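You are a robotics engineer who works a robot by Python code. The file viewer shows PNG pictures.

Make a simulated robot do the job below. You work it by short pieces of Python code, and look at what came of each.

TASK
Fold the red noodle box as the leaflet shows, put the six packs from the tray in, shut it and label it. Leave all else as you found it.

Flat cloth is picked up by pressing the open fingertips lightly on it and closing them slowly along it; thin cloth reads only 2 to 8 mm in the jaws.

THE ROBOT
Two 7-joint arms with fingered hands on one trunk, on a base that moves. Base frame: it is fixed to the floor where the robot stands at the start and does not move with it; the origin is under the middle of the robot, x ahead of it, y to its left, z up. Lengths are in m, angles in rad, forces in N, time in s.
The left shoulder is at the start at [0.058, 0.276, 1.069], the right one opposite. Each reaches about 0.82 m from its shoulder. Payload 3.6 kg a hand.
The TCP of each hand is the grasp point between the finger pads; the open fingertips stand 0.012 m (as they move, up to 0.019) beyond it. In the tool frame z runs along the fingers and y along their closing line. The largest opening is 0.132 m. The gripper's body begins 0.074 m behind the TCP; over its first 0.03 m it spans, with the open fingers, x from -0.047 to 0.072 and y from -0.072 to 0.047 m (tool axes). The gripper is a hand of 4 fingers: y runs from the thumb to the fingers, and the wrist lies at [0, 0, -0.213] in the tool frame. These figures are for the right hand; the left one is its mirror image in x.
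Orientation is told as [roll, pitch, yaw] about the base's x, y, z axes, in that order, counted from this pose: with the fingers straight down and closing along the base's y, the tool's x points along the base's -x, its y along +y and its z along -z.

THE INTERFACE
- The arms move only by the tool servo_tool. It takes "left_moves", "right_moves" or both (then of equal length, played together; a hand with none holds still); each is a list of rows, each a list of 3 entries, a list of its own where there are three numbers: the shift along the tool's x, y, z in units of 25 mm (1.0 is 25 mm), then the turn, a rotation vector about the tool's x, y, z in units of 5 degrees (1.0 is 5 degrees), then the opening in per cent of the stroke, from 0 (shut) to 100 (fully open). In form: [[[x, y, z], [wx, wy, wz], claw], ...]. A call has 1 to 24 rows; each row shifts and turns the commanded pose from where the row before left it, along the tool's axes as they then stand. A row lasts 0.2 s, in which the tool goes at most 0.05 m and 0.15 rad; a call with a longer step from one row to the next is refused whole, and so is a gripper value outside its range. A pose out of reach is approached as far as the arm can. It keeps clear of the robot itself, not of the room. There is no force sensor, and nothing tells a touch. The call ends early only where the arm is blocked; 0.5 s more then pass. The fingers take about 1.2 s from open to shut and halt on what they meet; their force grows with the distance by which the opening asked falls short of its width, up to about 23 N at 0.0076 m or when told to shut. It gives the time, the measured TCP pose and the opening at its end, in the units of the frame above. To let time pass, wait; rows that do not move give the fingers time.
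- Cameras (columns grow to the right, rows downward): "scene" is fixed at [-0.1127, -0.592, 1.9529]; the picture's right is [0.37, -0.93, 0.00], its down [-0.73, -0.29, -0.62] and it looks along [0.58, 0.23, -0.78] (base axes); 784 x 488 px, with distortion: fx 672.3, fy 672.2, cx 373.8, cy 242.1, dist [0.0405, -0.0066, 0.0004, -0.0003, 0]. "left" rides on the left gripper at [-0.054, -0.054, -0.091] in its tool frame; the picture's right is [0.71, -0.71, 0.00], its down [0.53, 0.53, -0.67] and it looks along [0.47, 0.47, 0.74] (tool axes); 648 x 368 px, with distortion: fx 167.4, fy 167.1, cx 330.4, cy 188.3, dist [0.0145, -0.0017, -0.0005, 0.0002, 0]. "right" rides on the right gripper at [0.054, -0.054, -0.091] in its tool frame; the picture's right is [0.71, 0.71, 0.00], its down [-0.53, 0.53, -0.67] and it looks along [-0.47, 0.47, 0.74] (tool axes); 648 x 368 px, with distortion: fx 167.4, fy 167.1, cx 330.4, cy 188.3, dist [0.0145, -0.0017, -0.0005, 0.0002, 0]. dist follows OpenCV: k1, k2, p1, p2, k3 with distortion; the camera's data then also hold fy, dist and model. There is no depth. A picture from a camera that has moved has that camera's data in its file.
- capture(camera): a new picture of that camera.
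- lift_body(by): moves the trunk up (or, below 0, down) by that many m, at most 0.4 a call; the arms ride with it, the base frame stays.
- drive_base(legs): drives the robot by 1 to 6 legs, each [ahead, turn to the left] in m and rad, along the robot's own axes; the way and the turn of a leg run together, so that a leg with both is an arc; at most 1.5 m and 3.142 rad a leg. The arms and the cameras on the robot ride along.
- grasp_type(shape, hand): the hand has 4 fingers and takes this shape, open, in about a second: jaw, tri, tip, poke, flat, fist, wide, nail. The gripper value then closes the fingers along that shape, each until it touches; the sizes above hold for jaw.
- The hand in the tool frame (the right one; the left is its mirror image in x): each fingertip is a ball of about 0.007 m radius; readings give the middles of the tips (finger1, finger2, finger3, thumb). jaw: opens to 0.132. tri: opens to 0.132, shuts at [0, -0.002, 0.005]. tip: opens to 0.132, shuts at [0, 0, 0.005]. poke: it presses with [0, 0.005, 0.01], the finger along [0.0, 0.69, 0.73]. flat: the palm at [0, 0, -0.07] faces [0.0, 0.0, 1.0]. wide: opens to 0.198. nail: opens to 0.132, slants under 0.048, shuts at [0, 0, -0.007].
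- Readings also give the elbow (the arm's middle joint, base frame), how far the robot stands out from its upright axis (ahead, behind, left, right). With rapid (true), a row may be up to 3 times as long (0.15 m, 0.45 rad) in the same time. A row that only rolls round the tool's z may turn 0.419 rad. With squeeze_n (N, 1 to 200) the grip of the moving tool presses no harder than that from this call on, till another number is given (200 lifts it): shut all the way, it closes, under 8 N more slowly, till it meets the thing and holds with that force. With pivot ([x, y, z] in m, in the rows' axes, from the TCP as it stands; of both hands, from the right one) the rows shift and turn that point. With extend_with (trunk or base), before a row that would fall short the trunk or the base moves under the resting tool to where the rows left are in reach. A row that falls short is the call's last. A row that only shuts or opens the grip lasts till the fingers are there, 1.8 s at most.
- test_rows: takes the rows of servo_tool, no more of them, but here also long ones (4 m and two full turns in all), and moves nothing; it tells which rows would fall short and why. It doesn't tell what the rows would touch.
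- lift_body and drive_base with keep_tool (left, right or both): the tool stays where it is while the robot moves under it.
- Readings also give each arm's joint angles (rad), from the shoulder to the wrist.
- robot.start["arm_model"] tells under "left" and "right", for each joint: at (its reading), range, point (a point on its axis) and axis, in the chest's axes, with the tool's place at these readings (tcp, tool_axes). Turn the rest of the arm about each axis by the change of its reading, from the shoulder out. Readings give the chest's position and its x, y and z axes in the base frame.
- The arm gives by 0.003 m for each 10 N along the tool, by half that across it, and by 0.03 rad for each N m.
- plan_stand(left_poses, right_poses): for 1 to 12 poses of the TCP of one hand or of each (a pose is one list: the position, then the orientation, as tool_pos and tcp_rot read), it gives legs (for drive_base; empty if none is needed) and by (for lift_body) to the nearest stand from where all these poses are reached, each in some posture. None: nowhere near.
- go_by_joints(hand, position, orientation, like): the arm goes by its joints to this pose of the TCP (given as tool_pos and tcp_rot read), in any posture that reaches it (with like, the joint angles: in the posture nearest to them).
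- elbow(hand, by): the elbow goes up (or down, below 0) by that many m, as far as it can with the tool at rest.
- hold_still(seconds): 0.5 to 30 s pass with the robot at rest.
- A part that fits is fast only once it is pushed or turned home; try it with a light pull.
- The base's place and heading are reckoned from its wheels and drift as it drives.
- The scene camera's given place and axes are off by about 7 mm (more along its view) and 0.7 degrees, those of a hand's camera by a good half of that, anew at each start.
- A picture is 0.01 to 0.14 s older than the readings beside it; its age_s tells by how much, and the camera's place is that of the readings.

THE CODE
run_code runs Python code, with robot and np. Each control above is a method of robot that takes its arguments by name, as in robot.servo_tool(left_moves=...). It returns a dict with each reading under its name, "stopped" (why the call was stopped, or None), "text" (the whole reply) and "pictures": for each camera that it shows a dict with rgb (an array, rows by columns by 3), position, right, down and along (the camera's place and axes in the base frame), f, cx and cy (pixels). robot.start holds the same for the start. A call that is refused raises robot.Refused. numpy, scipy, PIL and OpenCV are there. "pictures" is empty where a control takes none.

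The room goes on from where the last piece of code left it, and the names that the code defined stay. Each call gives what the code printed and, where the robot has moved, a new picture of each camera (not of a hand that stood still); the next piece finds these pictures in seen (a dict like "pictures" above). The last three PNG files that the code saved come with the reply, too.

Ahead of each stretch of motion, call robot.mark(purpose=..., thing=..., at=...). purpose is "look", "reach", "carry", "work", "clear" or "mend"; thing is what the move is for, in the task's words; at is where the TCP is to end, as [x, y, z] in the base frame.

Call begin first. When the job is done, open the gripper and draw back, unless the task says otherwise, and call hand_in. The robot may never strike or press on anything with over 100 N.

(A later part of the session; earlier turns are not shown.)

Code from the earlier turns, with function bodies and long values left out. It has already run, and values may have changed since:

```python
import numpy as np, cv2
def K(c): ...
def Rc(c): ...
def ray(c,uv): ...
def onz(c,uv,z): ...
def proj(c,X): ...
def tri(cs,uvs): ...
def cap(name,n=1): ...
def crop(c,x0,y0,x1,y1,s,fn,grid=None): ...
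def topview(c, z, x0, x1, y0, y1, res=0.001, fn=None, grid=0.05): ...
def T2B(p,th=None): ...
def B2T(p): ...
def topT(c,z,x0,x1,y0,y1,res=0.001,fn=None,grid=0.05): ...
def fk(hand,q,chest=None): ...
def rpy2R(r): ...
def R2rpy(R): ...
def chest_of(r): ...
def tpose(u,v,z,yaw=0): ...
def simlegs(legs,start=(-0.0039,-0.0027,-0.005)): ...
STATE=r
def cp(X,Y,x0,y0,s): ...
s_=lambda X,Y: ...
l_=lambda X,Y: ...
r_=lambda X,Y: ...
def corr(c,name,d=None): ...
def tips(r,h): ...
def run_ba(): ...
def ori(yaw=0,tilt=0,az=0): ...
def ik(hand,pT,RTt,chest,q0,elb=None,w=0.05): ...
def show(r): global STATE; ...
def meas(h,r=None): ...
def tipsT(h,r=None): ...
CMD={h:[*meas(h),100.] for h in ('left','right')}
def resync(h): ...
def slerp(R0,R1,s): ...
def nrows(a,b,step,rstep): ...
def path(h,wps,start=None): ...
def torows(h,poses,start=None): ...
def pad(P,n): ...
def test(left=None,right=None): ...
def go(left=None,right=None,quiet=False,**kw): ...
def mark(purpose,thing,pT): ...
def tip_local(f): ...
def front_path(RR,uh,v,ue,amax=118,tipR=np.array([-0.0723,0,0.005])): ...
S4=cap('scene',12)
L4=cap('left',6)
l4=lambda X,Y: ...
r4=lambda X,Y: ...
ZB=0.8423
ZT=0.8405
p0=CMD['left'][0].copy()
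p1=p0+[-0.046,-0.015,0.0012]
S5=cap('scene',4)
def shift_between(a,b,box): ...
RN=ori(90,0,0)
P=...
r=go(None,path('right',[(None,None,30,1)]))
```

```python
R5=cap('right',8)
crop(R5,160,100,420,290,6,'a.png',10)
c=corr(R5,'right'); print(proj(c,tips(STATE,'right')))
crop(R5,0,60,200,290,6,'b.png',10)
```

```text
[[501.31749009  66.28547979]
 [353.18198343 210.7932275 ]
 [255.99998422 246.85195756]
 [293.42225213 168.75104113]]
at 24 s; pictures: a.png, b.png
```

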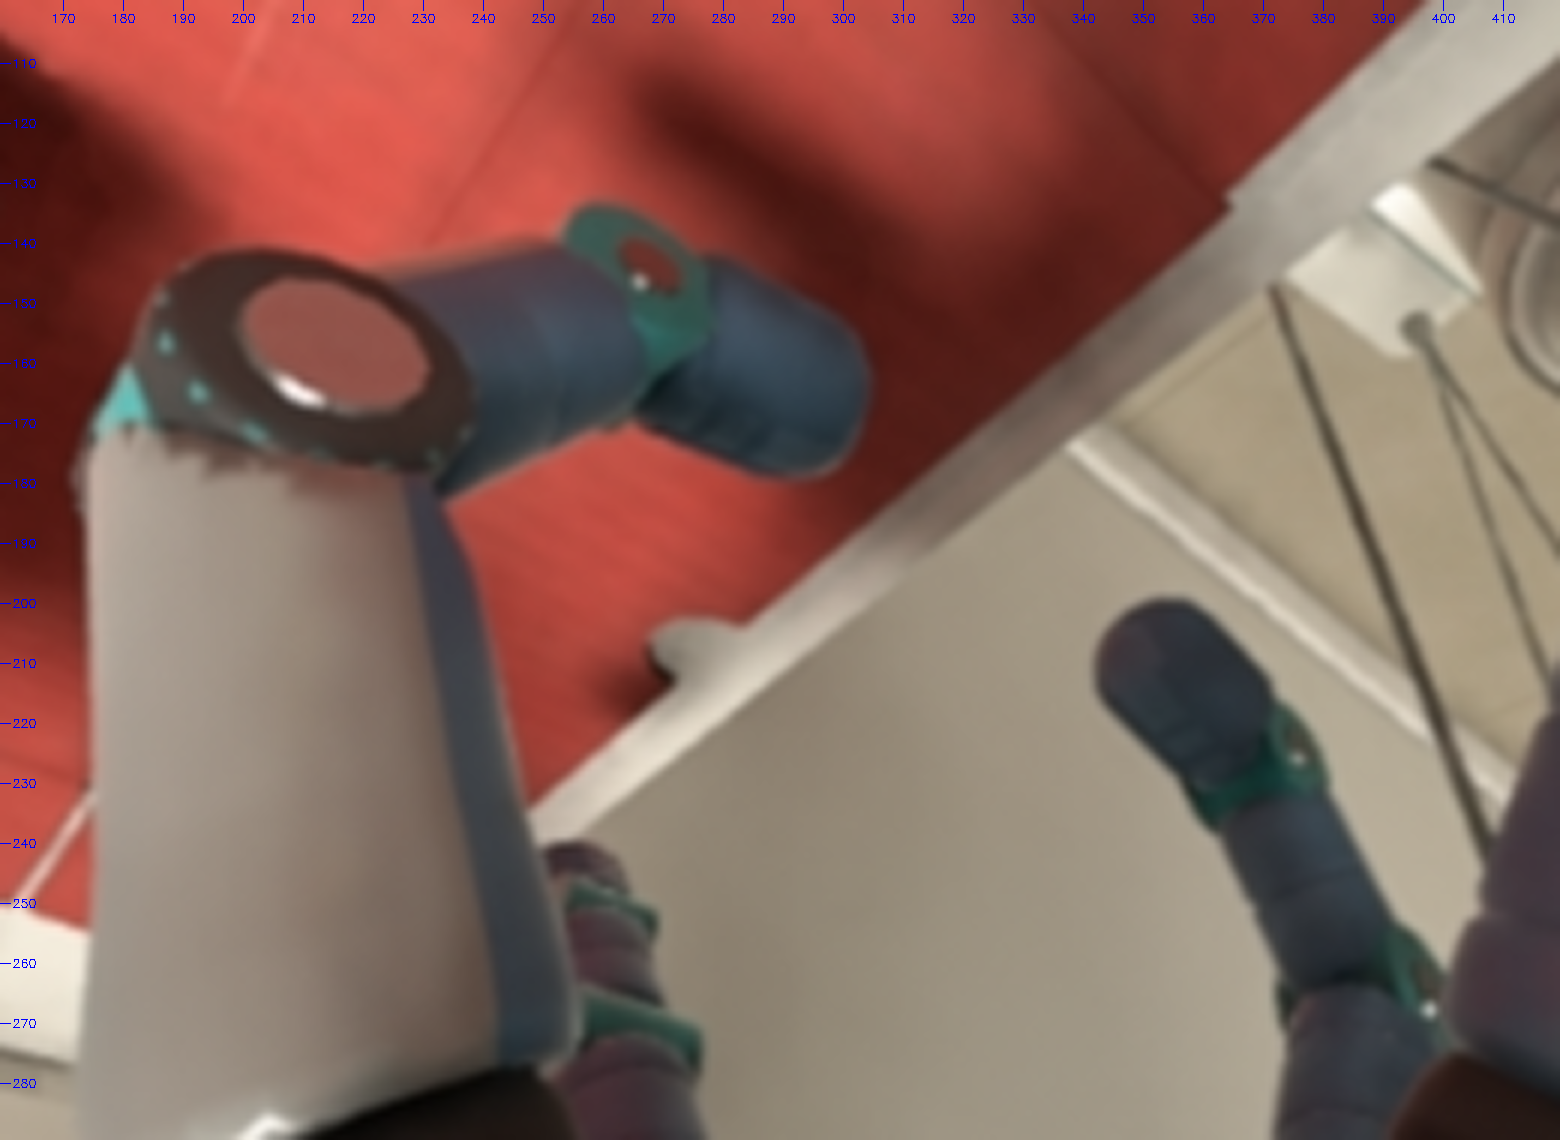

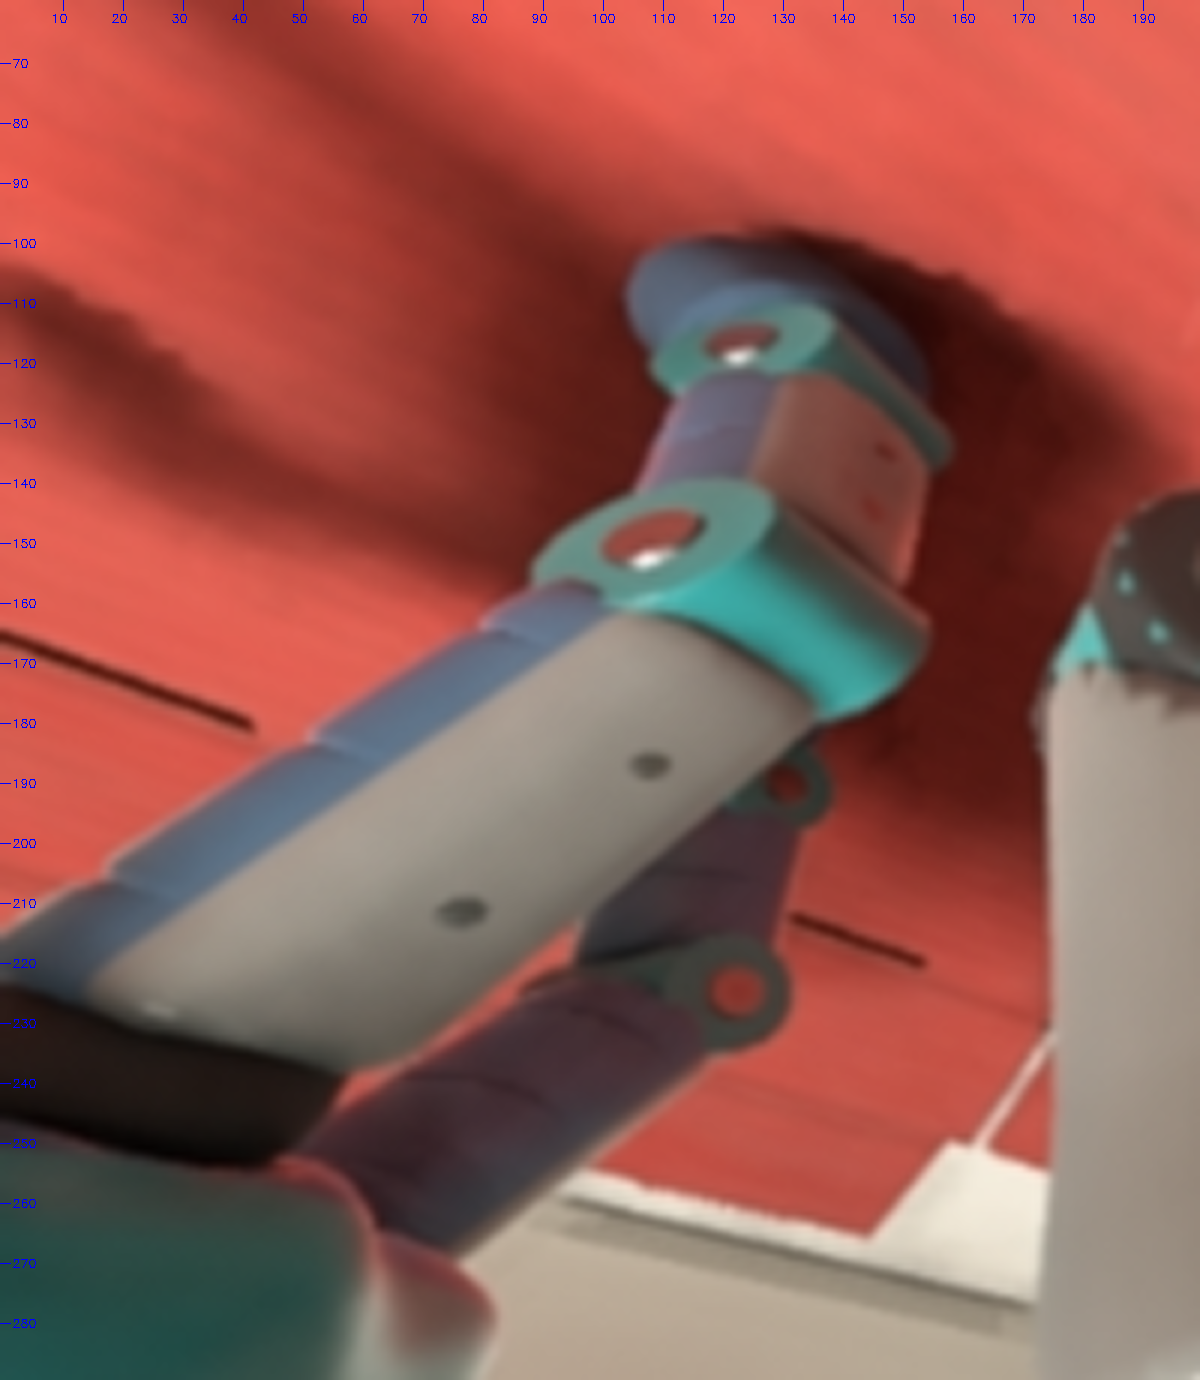

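```python
UH=0.5815; UE=0.5165
CMD['right'][0]=meas('right')[0]
RN=ori(90,15,0); tipN=np.array([0,0.0255,-0.0073])
pl=CMD['left'][0].copy()
PL=path('left',[(pl+[0.008,0.002,0.007],None,None,1),(pl+[0.045,0.02,0.007],None,None,3),(pl+[0.052,0.022,-0.0005],None,None,2)])
t0=np.array([UE-0.0085,0.20,ZT+0.0075])
PR=path('right',[(t0+[0,0,0.012]-RN@tipN,RN,None,4),(t0-RN@tipN,RN,None,3)])
mark('reach','front wall of the red noodle box',PR[-1][0])
r=go(PL,PR); print(tipsT('right').round(4)); print(r['right_fingertips']);print(tipsT('left').round(4))
R5=cap('right',4); crop(R5,160,100,420,290,6,'a.png',10)
```

```text
left p [0.7078 0.3109 0.8651] z [ 0.34 -0.   -0.94] y [-0.67 -0.71 -0.24] open 0.066 elb [0.395 0.472 1.078] q [ 0.73  0.39 -0.79  1.35 -2.57  1.33  1.45]
right p [0.5375 0.1995 0.8465] z [ 0.26 -0.   -0.96] y [-0.96  0.   -0.26] open 0.0387 elb [ 0.536 -0.05   1.19 ] q [ 1.34 -0.02 -1.78  1.37  1.05 -1.21 -1.13]
chest [0.193 0.08  1.279] t 26.1
left joints allow a turn about the tool's z of [5.061, -1.745]
right joints allow a turn about the tool's z of [3.84, -1.745]
 err left [-1.7 -2.8  3.6] [0.3 0.3 0.2]
 err right [ 3.  -0.5 -1. ] [ 0.1 -0.3 -0.2]
[[0.5353 0.1049 0.8536]
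 [0.51   0.1997 0.8457]
 [0.5358 0.2935 0.8534]
 [0.5602 0.1987 0.8593]]
[[0.0946, -0.0001, -0.0074], [-0.0001, 0.0268, -0.0065], [-0.094, 0.0003, -0.0071], [0.0007, -0.0253, -0.0064]]
[[0.683  0.3381 0.8511]
 [0.6828 0.2832 0.8507]
 [0.7357 0.2833 0.8699]
 [0.7368 0.3388 0.8698]]
at 26 s; pictures: scene, right, left, a.png
```

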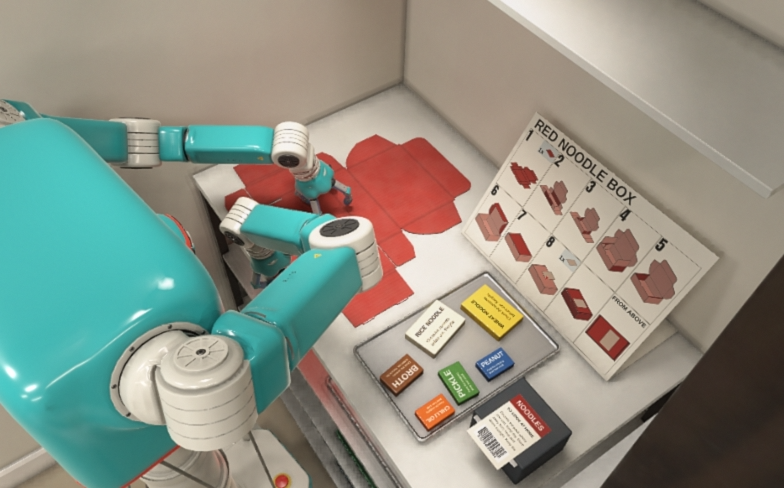

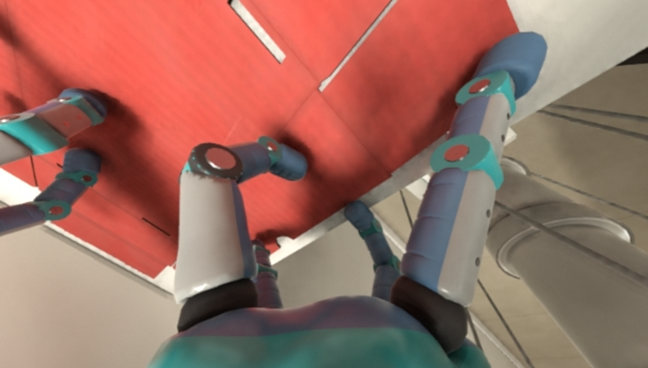

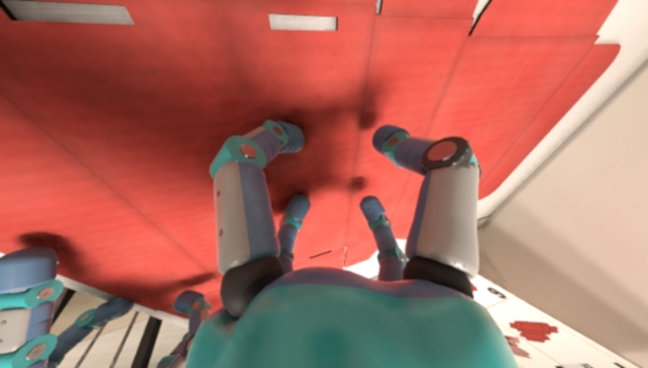

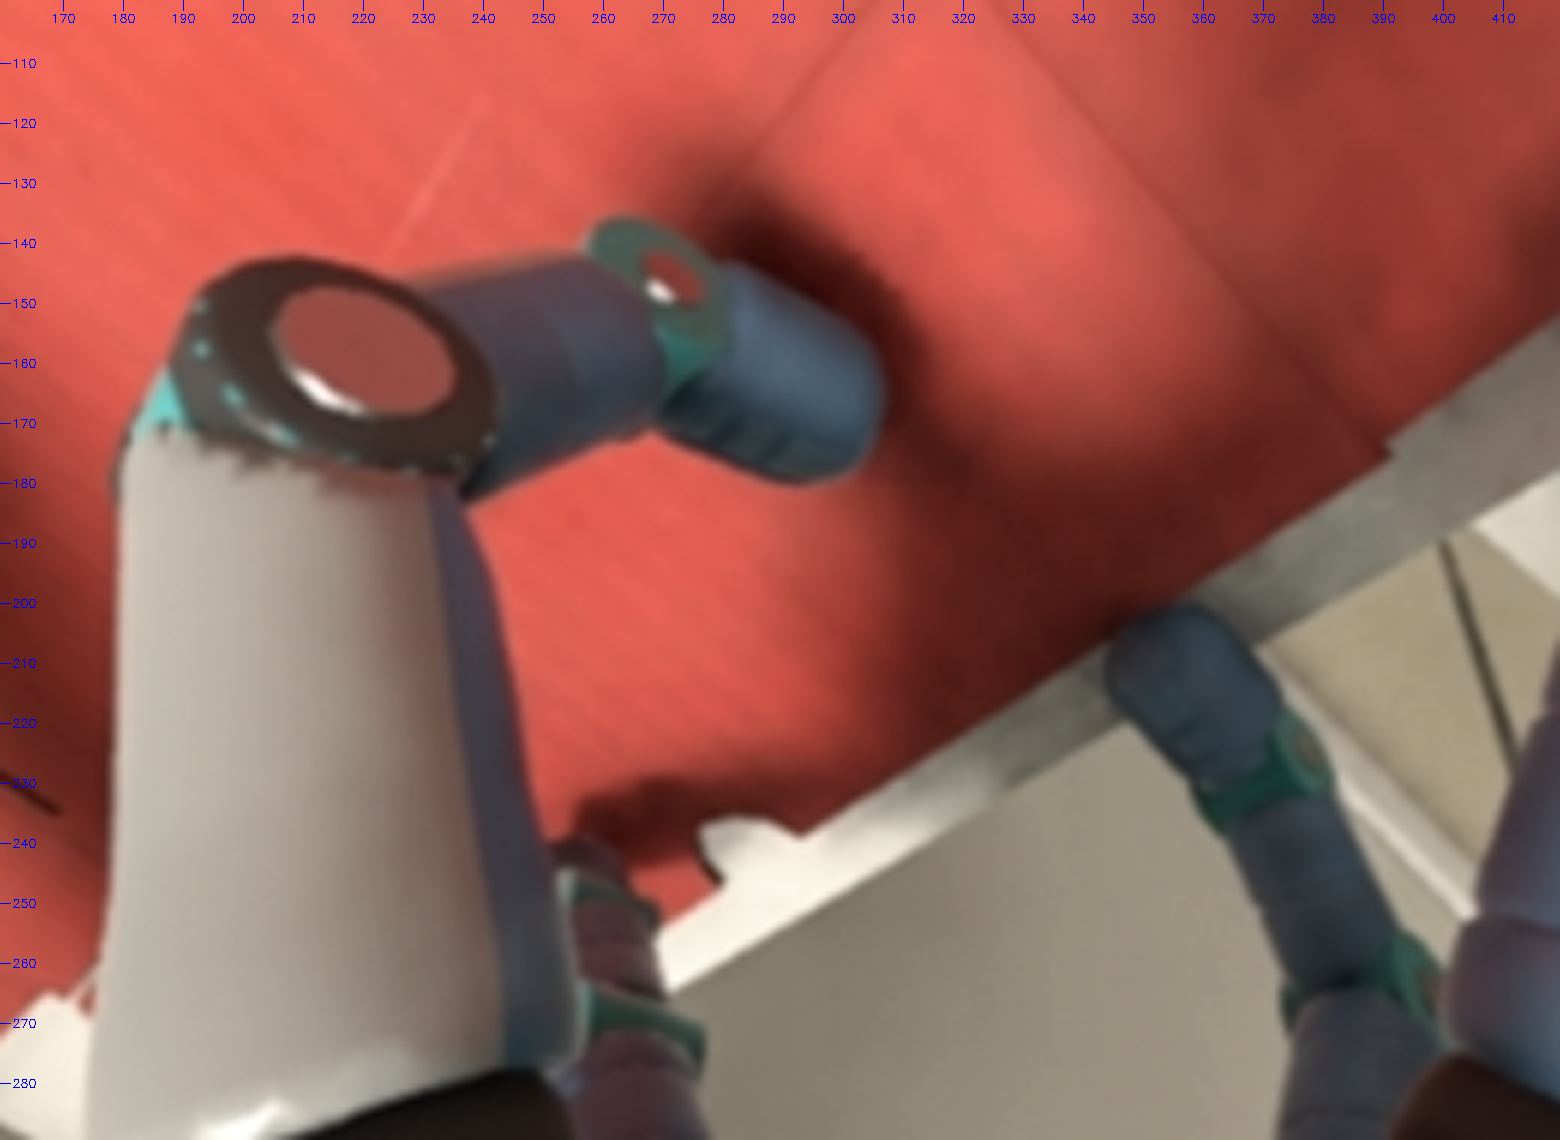

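```python
p=CMD['right'][0].copy()
mark('reach','front wall of the red noodle box',p-[0.001,0,0.003])
r=go(None,path('right',[(p-[0.001,0,0.003],None,None,2)])); print(tipsT('right').round(4)); print(r['right_fingertips'])
R5=cap('right',4); crop(R5,160,100,420,290,6,'a.png',10)
```

```text
left p [0.7078 0.3109 0.8652] z [ 0.34 -0.   -0.94] y [-0.67 -0.71 -0.24] open 0.0659 elb [0.395 0.472 1.078] q [ 0.73  0.39 -0.8   1.35 -2.57  1.33  1.45]
right p [0.5359 0.2005 0.8463] z [ 0.26 -0.   -0.96] y [-0.96  0.   -0.26] open 0.0391 elb [ 0.537 -0.046  1.187] q [ 1.34 -0.02 -1.78  1.37  1.05 -1.21 -1.13]
chest [0.193 0.08  1.279] t 26.9
right joints allow a turn about the tool's z of [3.665, -1.571]
 err right [2.4 0.5 1.8] [-0.  -0.4 -0.2]
[[0.5336 0.1059 0.8535]
 [0.5092 0.2011 0.8468]
 [0.5341 0.2945 0.8531]
 [0.5586 0.1997 0.8592]]
[[0.0946, -0.0001, -0.0074], [-0.0005, 0.0256, -0.0076], [-0.094, 0.0003, -0.0071], [0.0007, -0.0253, -0.0064]]
at 27 s; pictures: scene, a.png
```

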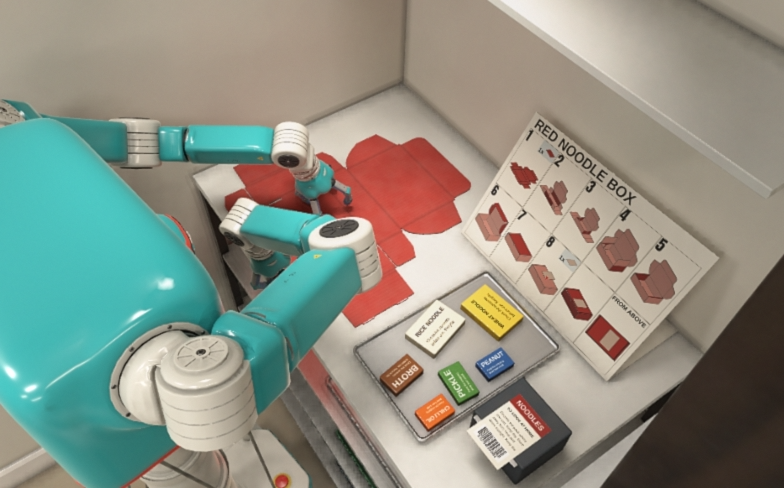

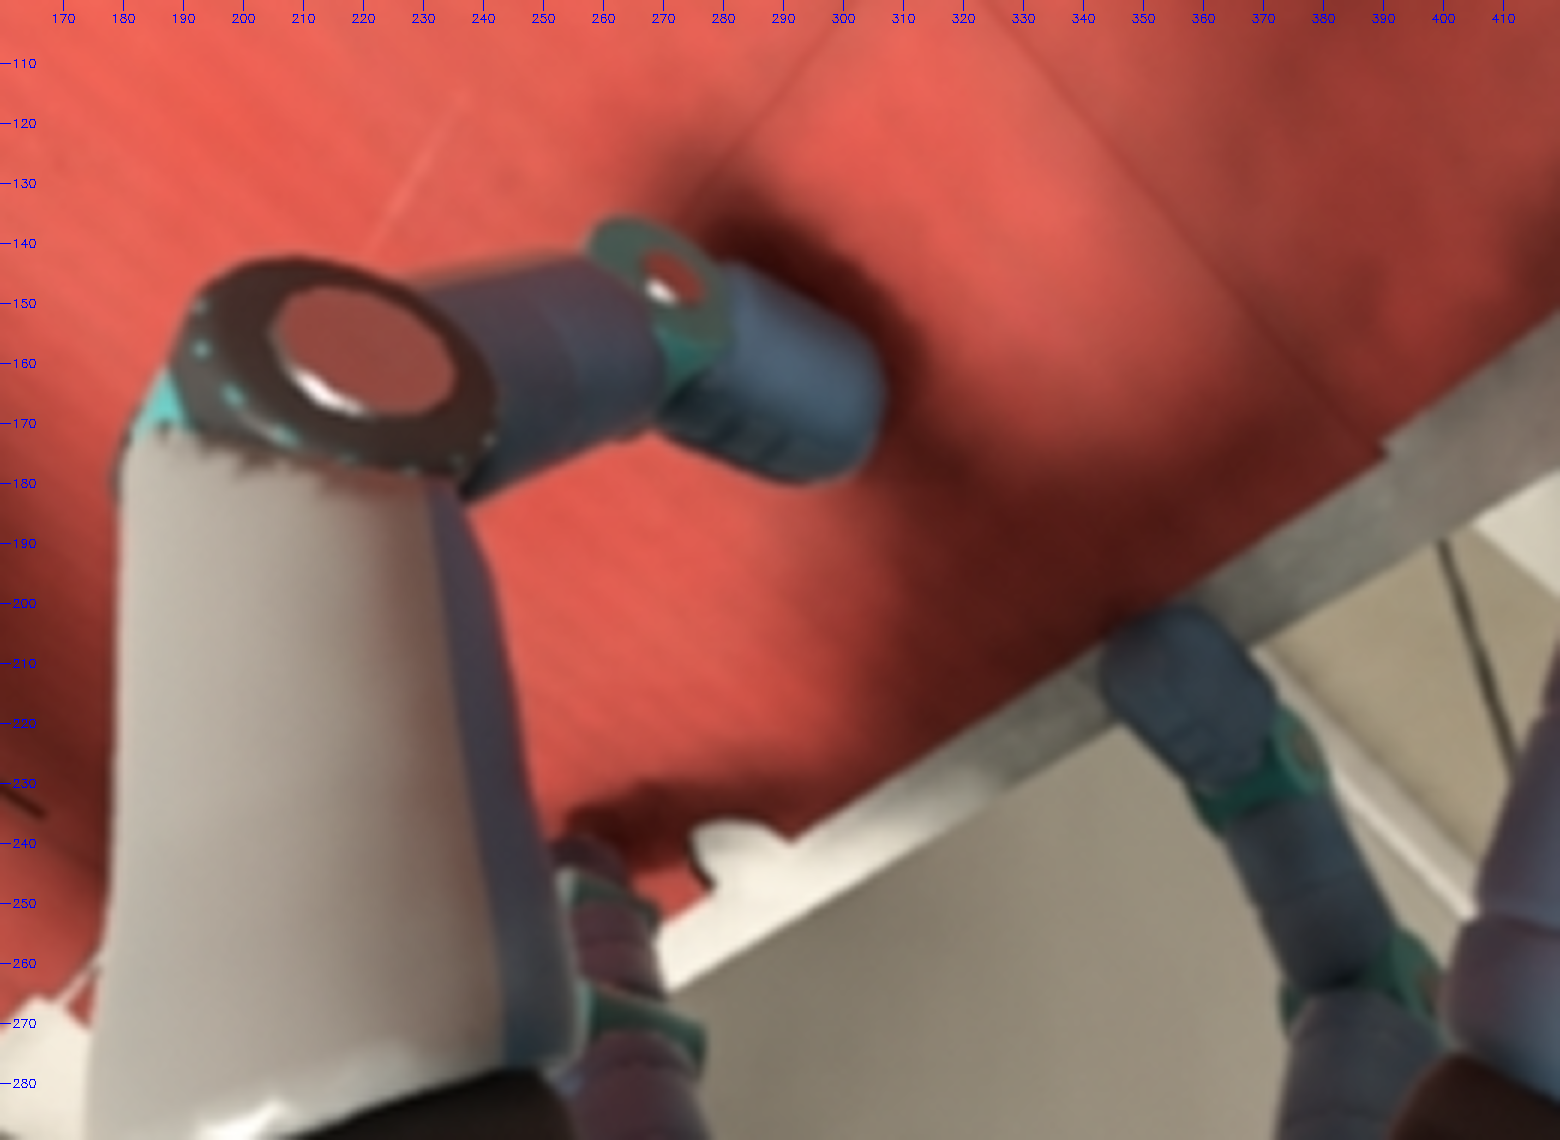

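```python
p=CMD['right'][0].copy()
mark('work','front wall of the red noodle box',p+[0.013,0,0.012])
r=go(None,path('right',[(p+[0.004,0,0.0012],None,None,2),(p+[0.010,0,0.0015],None,None,3)])); print(tipsT('right').round(4)); print(r['right_fingertips'])
R5=cap('right',4); crop(R5,160,100,420,290,6,'a.png',10)
print(shift_between(S4,cap('scene',2),(380,125,475,215)))
```

```text
left p [0.7107 0.3111 0.8648] z [ 0.35 -0.   -0.94] y [-0.66 -0.71 -0.25] open 0.0655 elb [0.395 0.472 1.078] q [ 0.73  0.39 -0.8   1.35 -2.57  1.32  1.45]
right p [0.5442 0.2007 0.8474] z [ 0.26 -0.   -0.97] y [-0.97  0.   -0.26] open 0.0406 elb [ 0.538 -0.05   1.19 ] q [ 1.34 -0.01 -1.77  1.36  1.07 -1.2  -1.16]
chest [0.193 0.08  1.279] t 28.4
right joints allow a turn about the tool's z of [3.84, -1.92]
 err right [0.7 0.7 1.4] [-0.  -0.  -0.1]
[[0.5421 0.1061 0.8546]
 [0.5148 0.201  0.8456]
 [0.5423 0.2947 0.8542]
 [0.5669 0.2    0.8601]]
[[0.0946, -0.0001, -0.0074], [-0.0002, 0.0288, -0.0059], [-0.094, 0.0003, -0.0071], [0.0007, -0.0253, -0.0064]]
[ 0.07854725 -1.5647656 ]
at 28 s; pictures: scene, right, a.png
```

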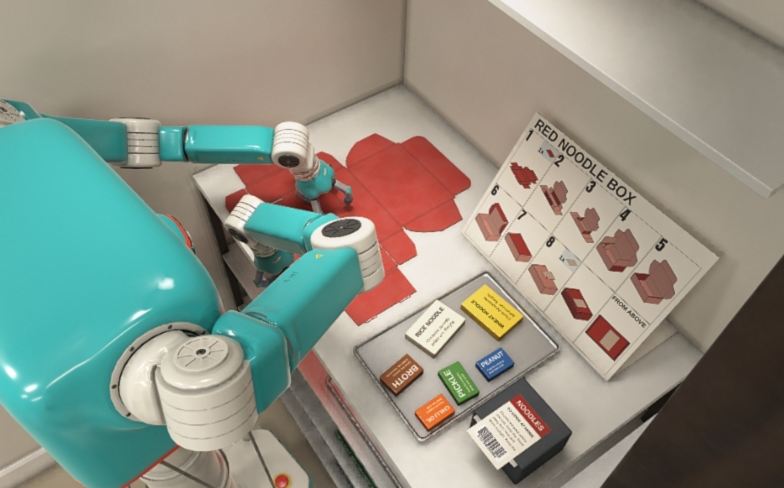

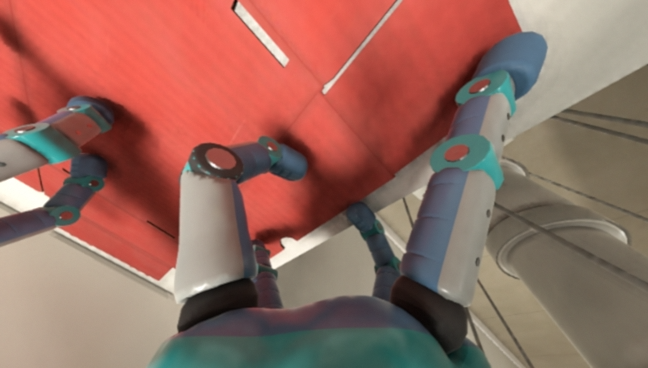

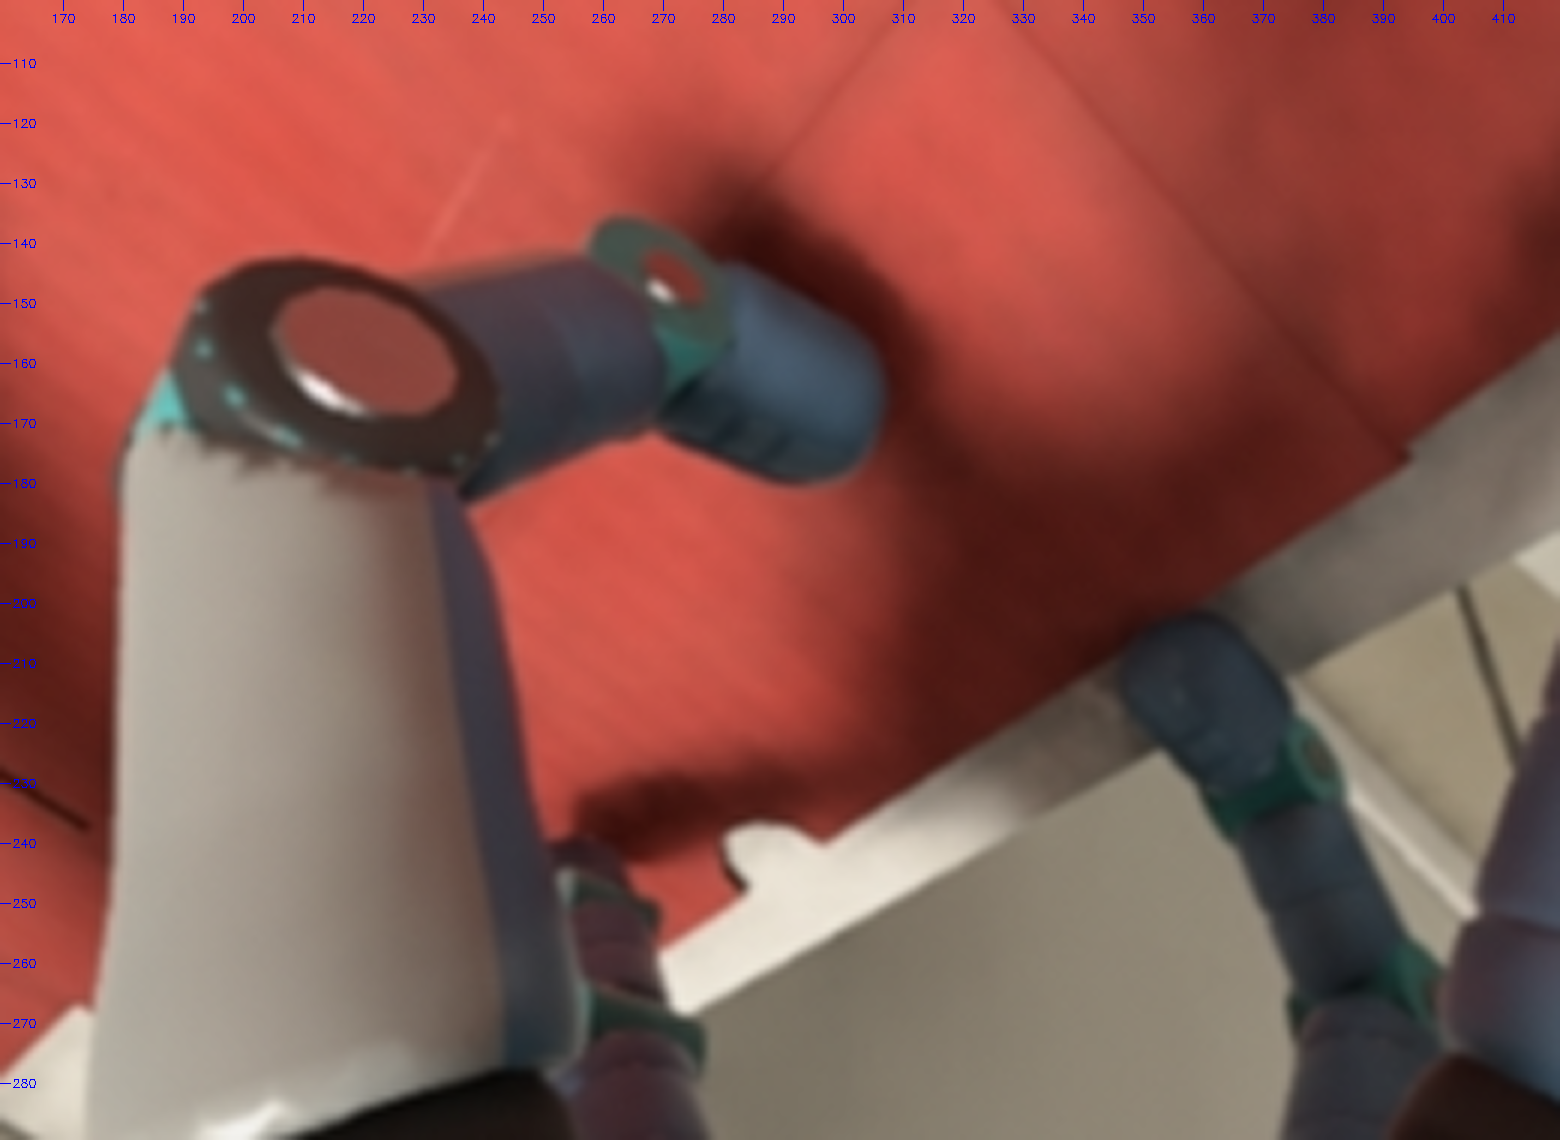

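```python
p=CMD['right'][0].copy()
r=go(None,path('right',[(p+[0.0,0,0.005],None,None,2),(p+[0.0015,0,0.014],None,None,3)])); print(tipsT('right').round(4)); print(r['right_fingertips'])
R5=cap('right',4); crop(R5,160,100,420,290,6,'a.png',10)
L5=cap('left',4); crop(L5,0,200,260,368,5,'b.png',10)
```

```text
left p [0.7111 0.3113 0.8649] z [ 0.35  0.   -0.94] y [-0.66 -0.71 -0.25] open 0.066 elb [0.395 0.472 1.078] q [ 0.73  0.39 -0.79  1.35 -2.57  1.32  1.45]
right p [0.5481 0.2008 0.8604] z [ 0.26 -0.   -0.97] y [-0.97  0.   -0.26] open 0.0383 elb [ 0.542 -0.055  1.196] q [ 1.36  0.01 -1.75  1.38  1.08 -1.22 -1.16]
chest [0.196 0.08  1.279] t 30.0
right joints allow a turn about the tool's z of [4.014, -1.92]
 err right [3.1 0.8 0.4] [-0.1 -0.2 -0.2]
[[0.5458 0.1062 0.8677]
 [0.5209 0.2002 0.8599]
 [0.5463 0.2948 0.8671]
 [0.5708 0.2    0.8732]]
[[0.0946, -0.0001, -0.0074], [0.0007, 0.0264, -0.0066], [-0.094, 0.0003, -0.0071], [0.0007, -0.0253, -0.0064]]
at 30 s; pictures: scene, right, a.png, b.png
```

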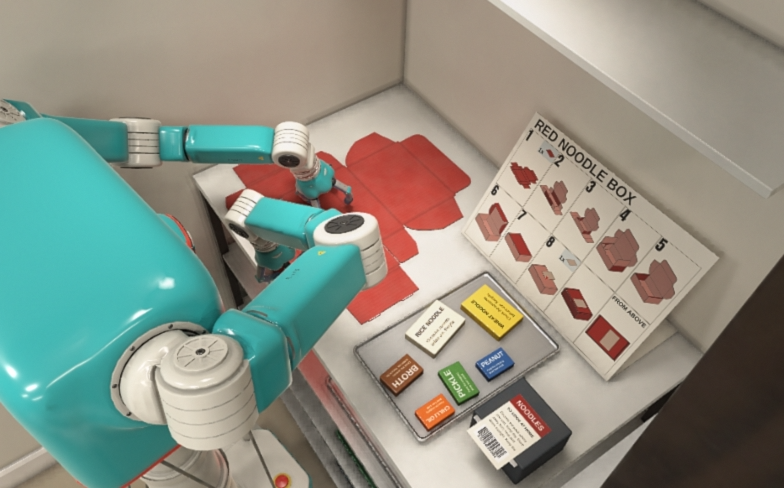

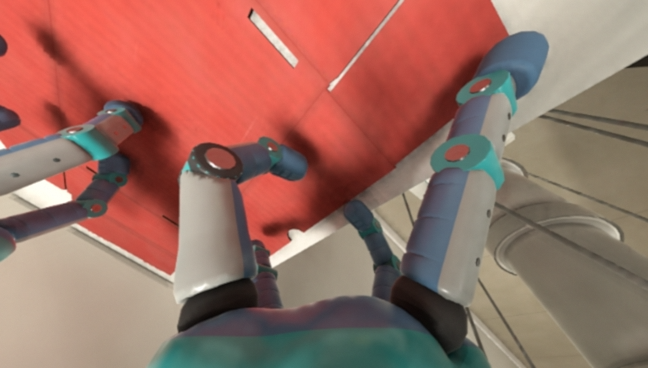

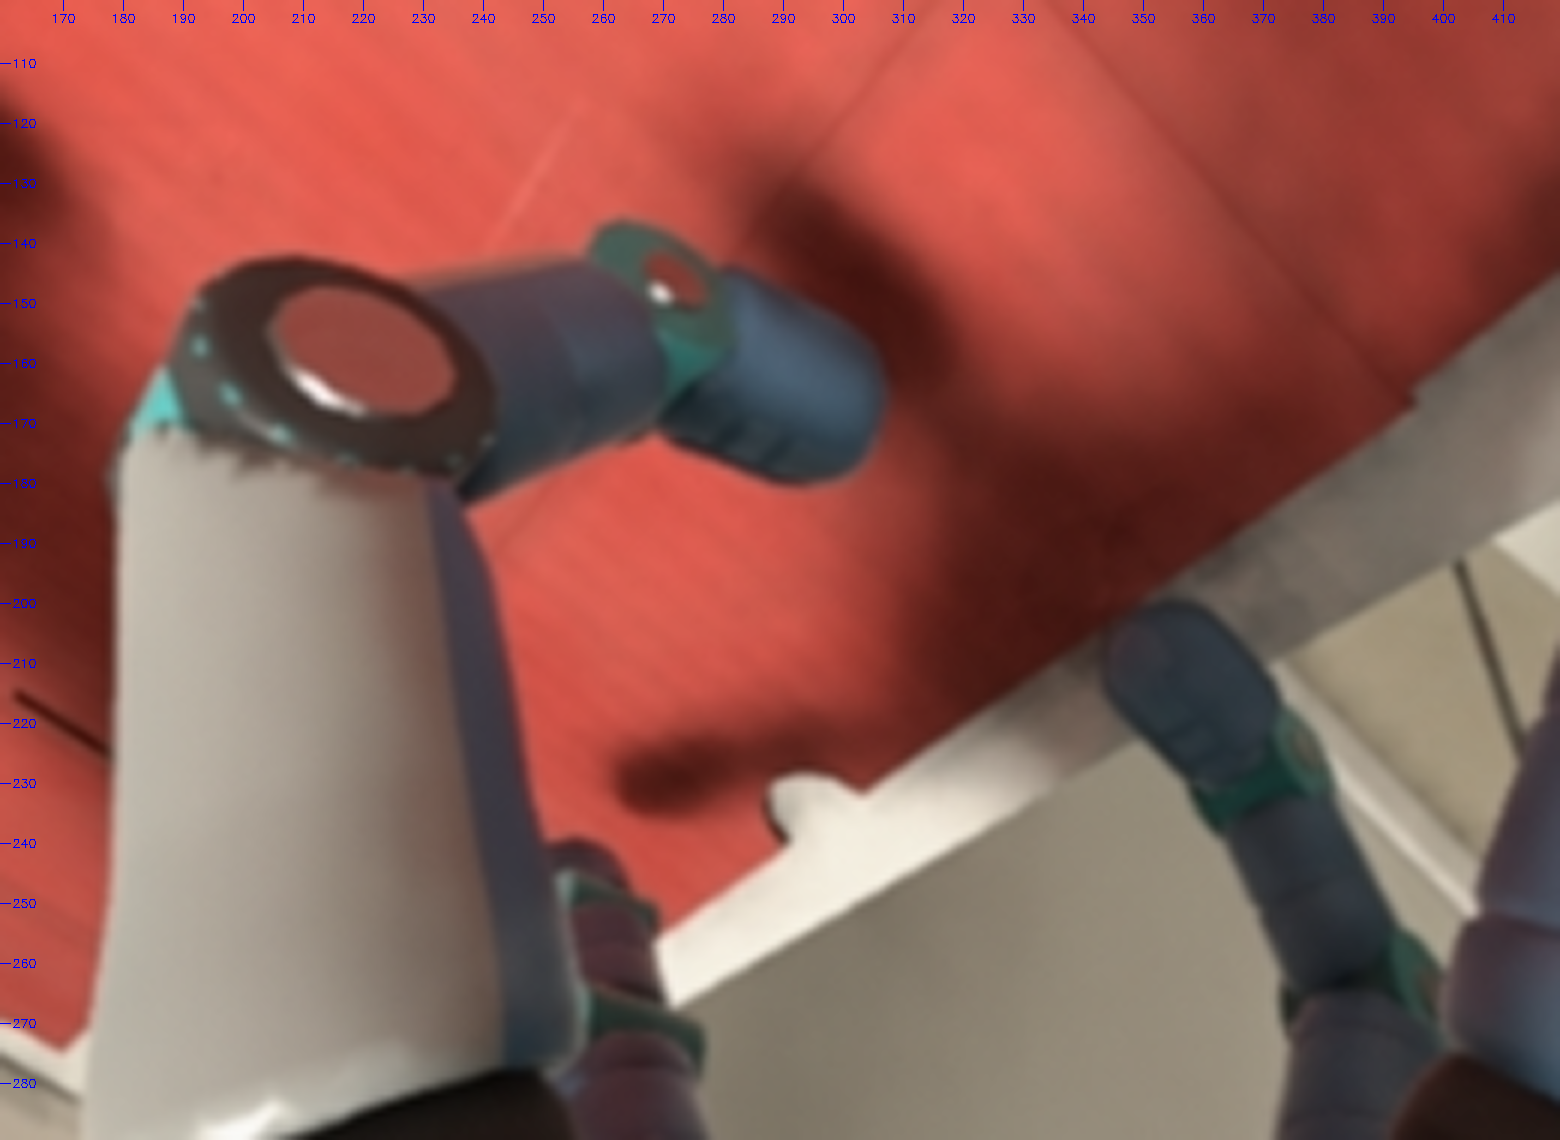

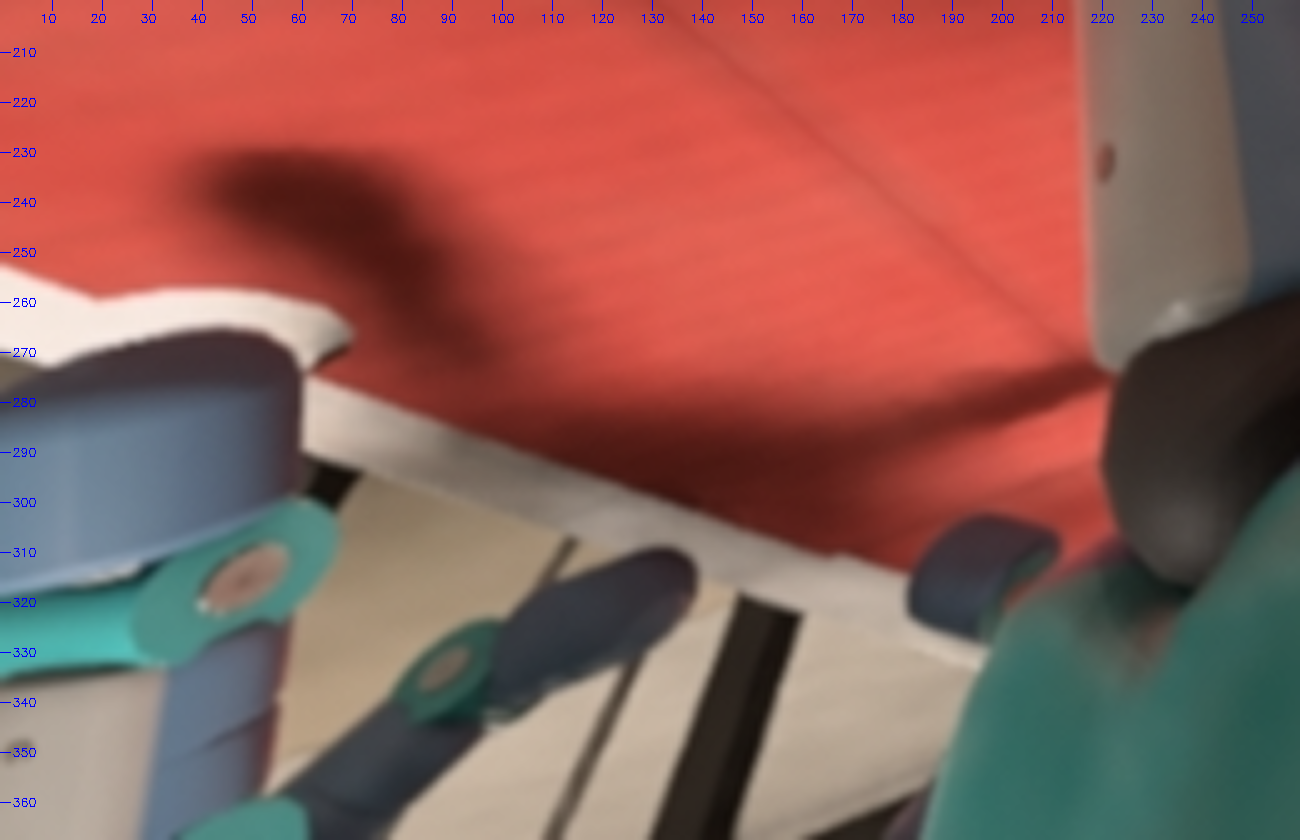

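```python
RL=ori(135,5,0)
tl=np.array([[-0.0724,0,0.005],[0,0.0727,0.005],[0.073,0,0.005],[0,-0.073,0.005]])@RL.T; low=tl[np.argsort(tl[:,2])[:2]].mean(0)
pL=np.array([0.655,0.285,0.8493])-low
pl=CMD['left'][0].copy()
PL=path('left',[(pl+[0,0,0.012],None,None,2),(pL+[0,0,0.014],RL,100,6),(pL+[0,0,0.008],None,None,2),(pL-[0,0,0.003],None,None,3)])
RR=ori(90,12,0); tipT=np.array([0,-0.0729,0.005])
p=CMD['right'][0].copy()
PR=path('right',[(p+[-0.03,0,0.02],None,40,2),(np.array([0.475,0.2,0.885])-RR@tipT,RR,100,7),(np.array([0.466,0.195,0.818])-RR@tipT,RR,100,4)])
test(PL,PR)
mark('mend','red noodle box',pL)
r=go(PL,PR); print(tipsT('left').round(4)); print(tipsT('right').round(4))
```

```text
left 13 every row is in reach
left 
right 13 every row is in reach
right 
left p [0.7061 0.2841 0.8574] z [ 0.08  0.   -1.  ] y [-0.71 -0.7  -0.06] open 0.1321 elb [0.435 0.418 1.104] q [ 0.89  0.24 -0.79  1.02 -2.4   1.47  1.34]
right p [0.3964 0.1964 0.8072] z [ 0.22  0.   -0.98] y [-0.98  0.01 -0.22] open 0.1319 elb [ 0.483 -0.049  1.104] q [ 1.04 -0.14 -1.76  1.5   0.78 -1.44 -0.94]
chest [0.195 0.08  1.278] t 33.3
left joints allow a turn about the tool's z of [4.538, -1.745]
right joints allow a turn about the tool's z of [1.047, 0.0]
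 err left [ 0.5 -1.   1.6] [ 0.1  0.5 -0.2]
 err right [ 2.7  1.4 -0.5] [ 0.2 -0.4 -0.3]
[[0.656  0.3356 0.849 ]
 [0.6557 0.2323 0.8484]
 [0.7573 0.2322 0.8559]
 [0.7578 0.3346 0.8555]]
[[0.395  0.1013 0.8144]
 [0.3264 0.1965 0.7871]
 [0.395  0.2902 0.8155]
 [0.4696 0.1967 0.8168]]
at 33 s; pictures: scene, right, left
```

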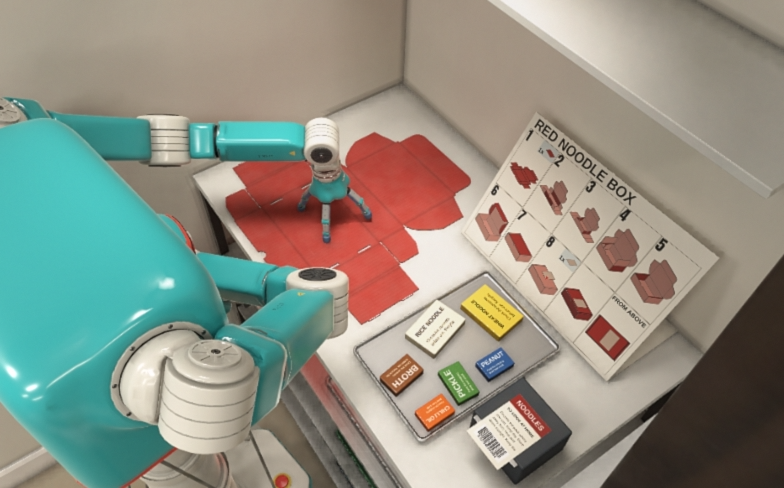

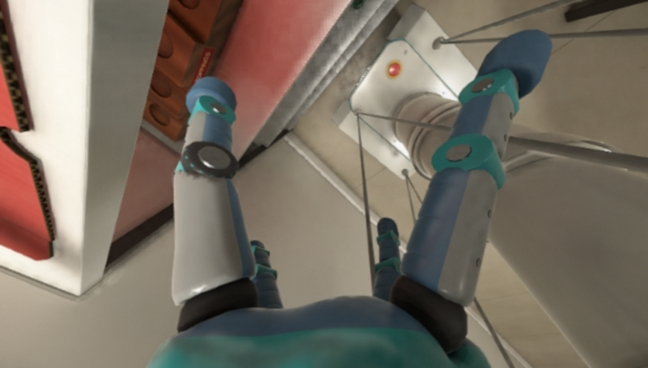

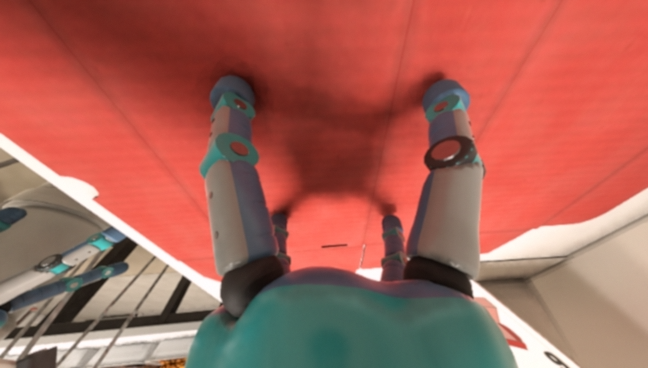

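```python
Sa=cap('scene',2)
p0=CMD['left'][0].copy(); p1=p0+[-0.051,-0.012,-0.0007]
mark('carry','red noodle box',p1)
r=go(path('left',[(p0+[-0.016,-0.004,-0.0007],None,None,2)]),quiet=True)
d=shift_between(Sa,cap('scene',2),(385,125,475,215)); print(d)
if np.linalg.norm(d)>3:
    r=go(path('left',[(p1,None,None,0.012)]))
print(tipsT('left').round(4))
S5=cap('scene',4)
topT(corr(S5,'scene'),ZB,0.42,1.1,-0.1,0.6,0.0007,'top.png',0.05)
```

```text
[-1.3835794  0.9631413]
[[0.641  0.3304 0.848 ]
 [0.6411 0.2272 0.8476]
 [0.7426 0.2274 0.8553]
 [0.7427 0.3298 0.8547]]
at 34 s; pictures: scene, left, top.png
```

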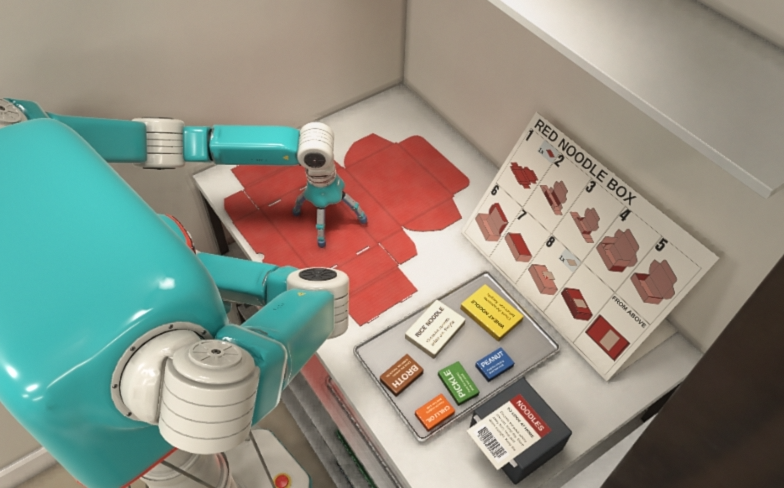

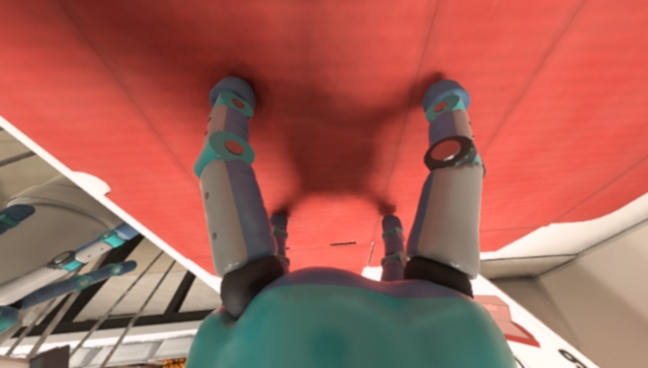

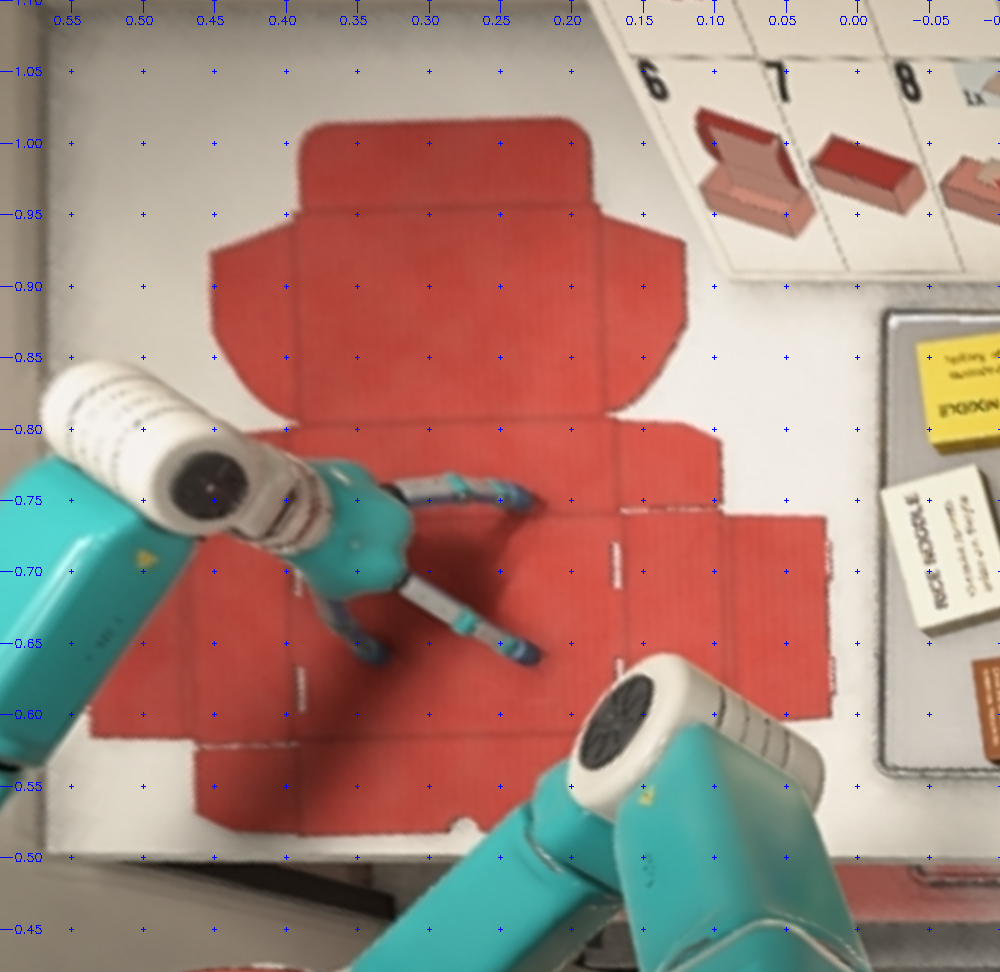

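```python
Sa=cap('scene',2)
p0=CMD['left'][0].copy()
r=go(path('left',[(p0+[0,0,-0.004],None,None,1),(p0+[-0.016,-0.003,-0.004],None,None,3)]))
d=shift_between(Sa,cap('scene',2),(385,125,475,215)); print(d)
print(tipsT('left').round(4),r['left_fingertips'])
```

```text
left p [0.677  0.2774 0.8575] z [ 0.07 -0.   -1.  ] y [-0.71 -0.71 -0.05] open 0.1319 elb [0.415 0.435 1.085] q [ 0.82  0.29 -0.81  1.2  -2.41  1.53  1.44]
right p [0.3975 0.1978 0.8073] z [ 0.22  0.   -0.98] y [-0.98  0.01 -0.22] open 0.1319 elb [ 0.483 -0.049  1.104] q [ 1.04 -0.14 -1.76  1.5   0.78 -1.44 -0.94]
chest [0.195 0.08  1.278] t 35.3
left joints allow a turn about the tool's z of [4.712, -1.745]
 err left [ 3.3 -0.7  6.4] [-0.   0.7 -0. ]
[-2.0823774  1.1427352]
[[0.6267 0.3287 0.8492]
 [0.6249 0.2244 0.849 ]
 [0.7283 0.2256 0.8558]
 [0.7285 0.328  0.8553]] [[-0.0722, -0.0004, 0.0045], [0.0003, 0.0747, 0.0046], [0.0727, 0.0005, 0.0055], [0.0004, -0.072, 0.006]]
at 35 s; pictures: scene, left
```

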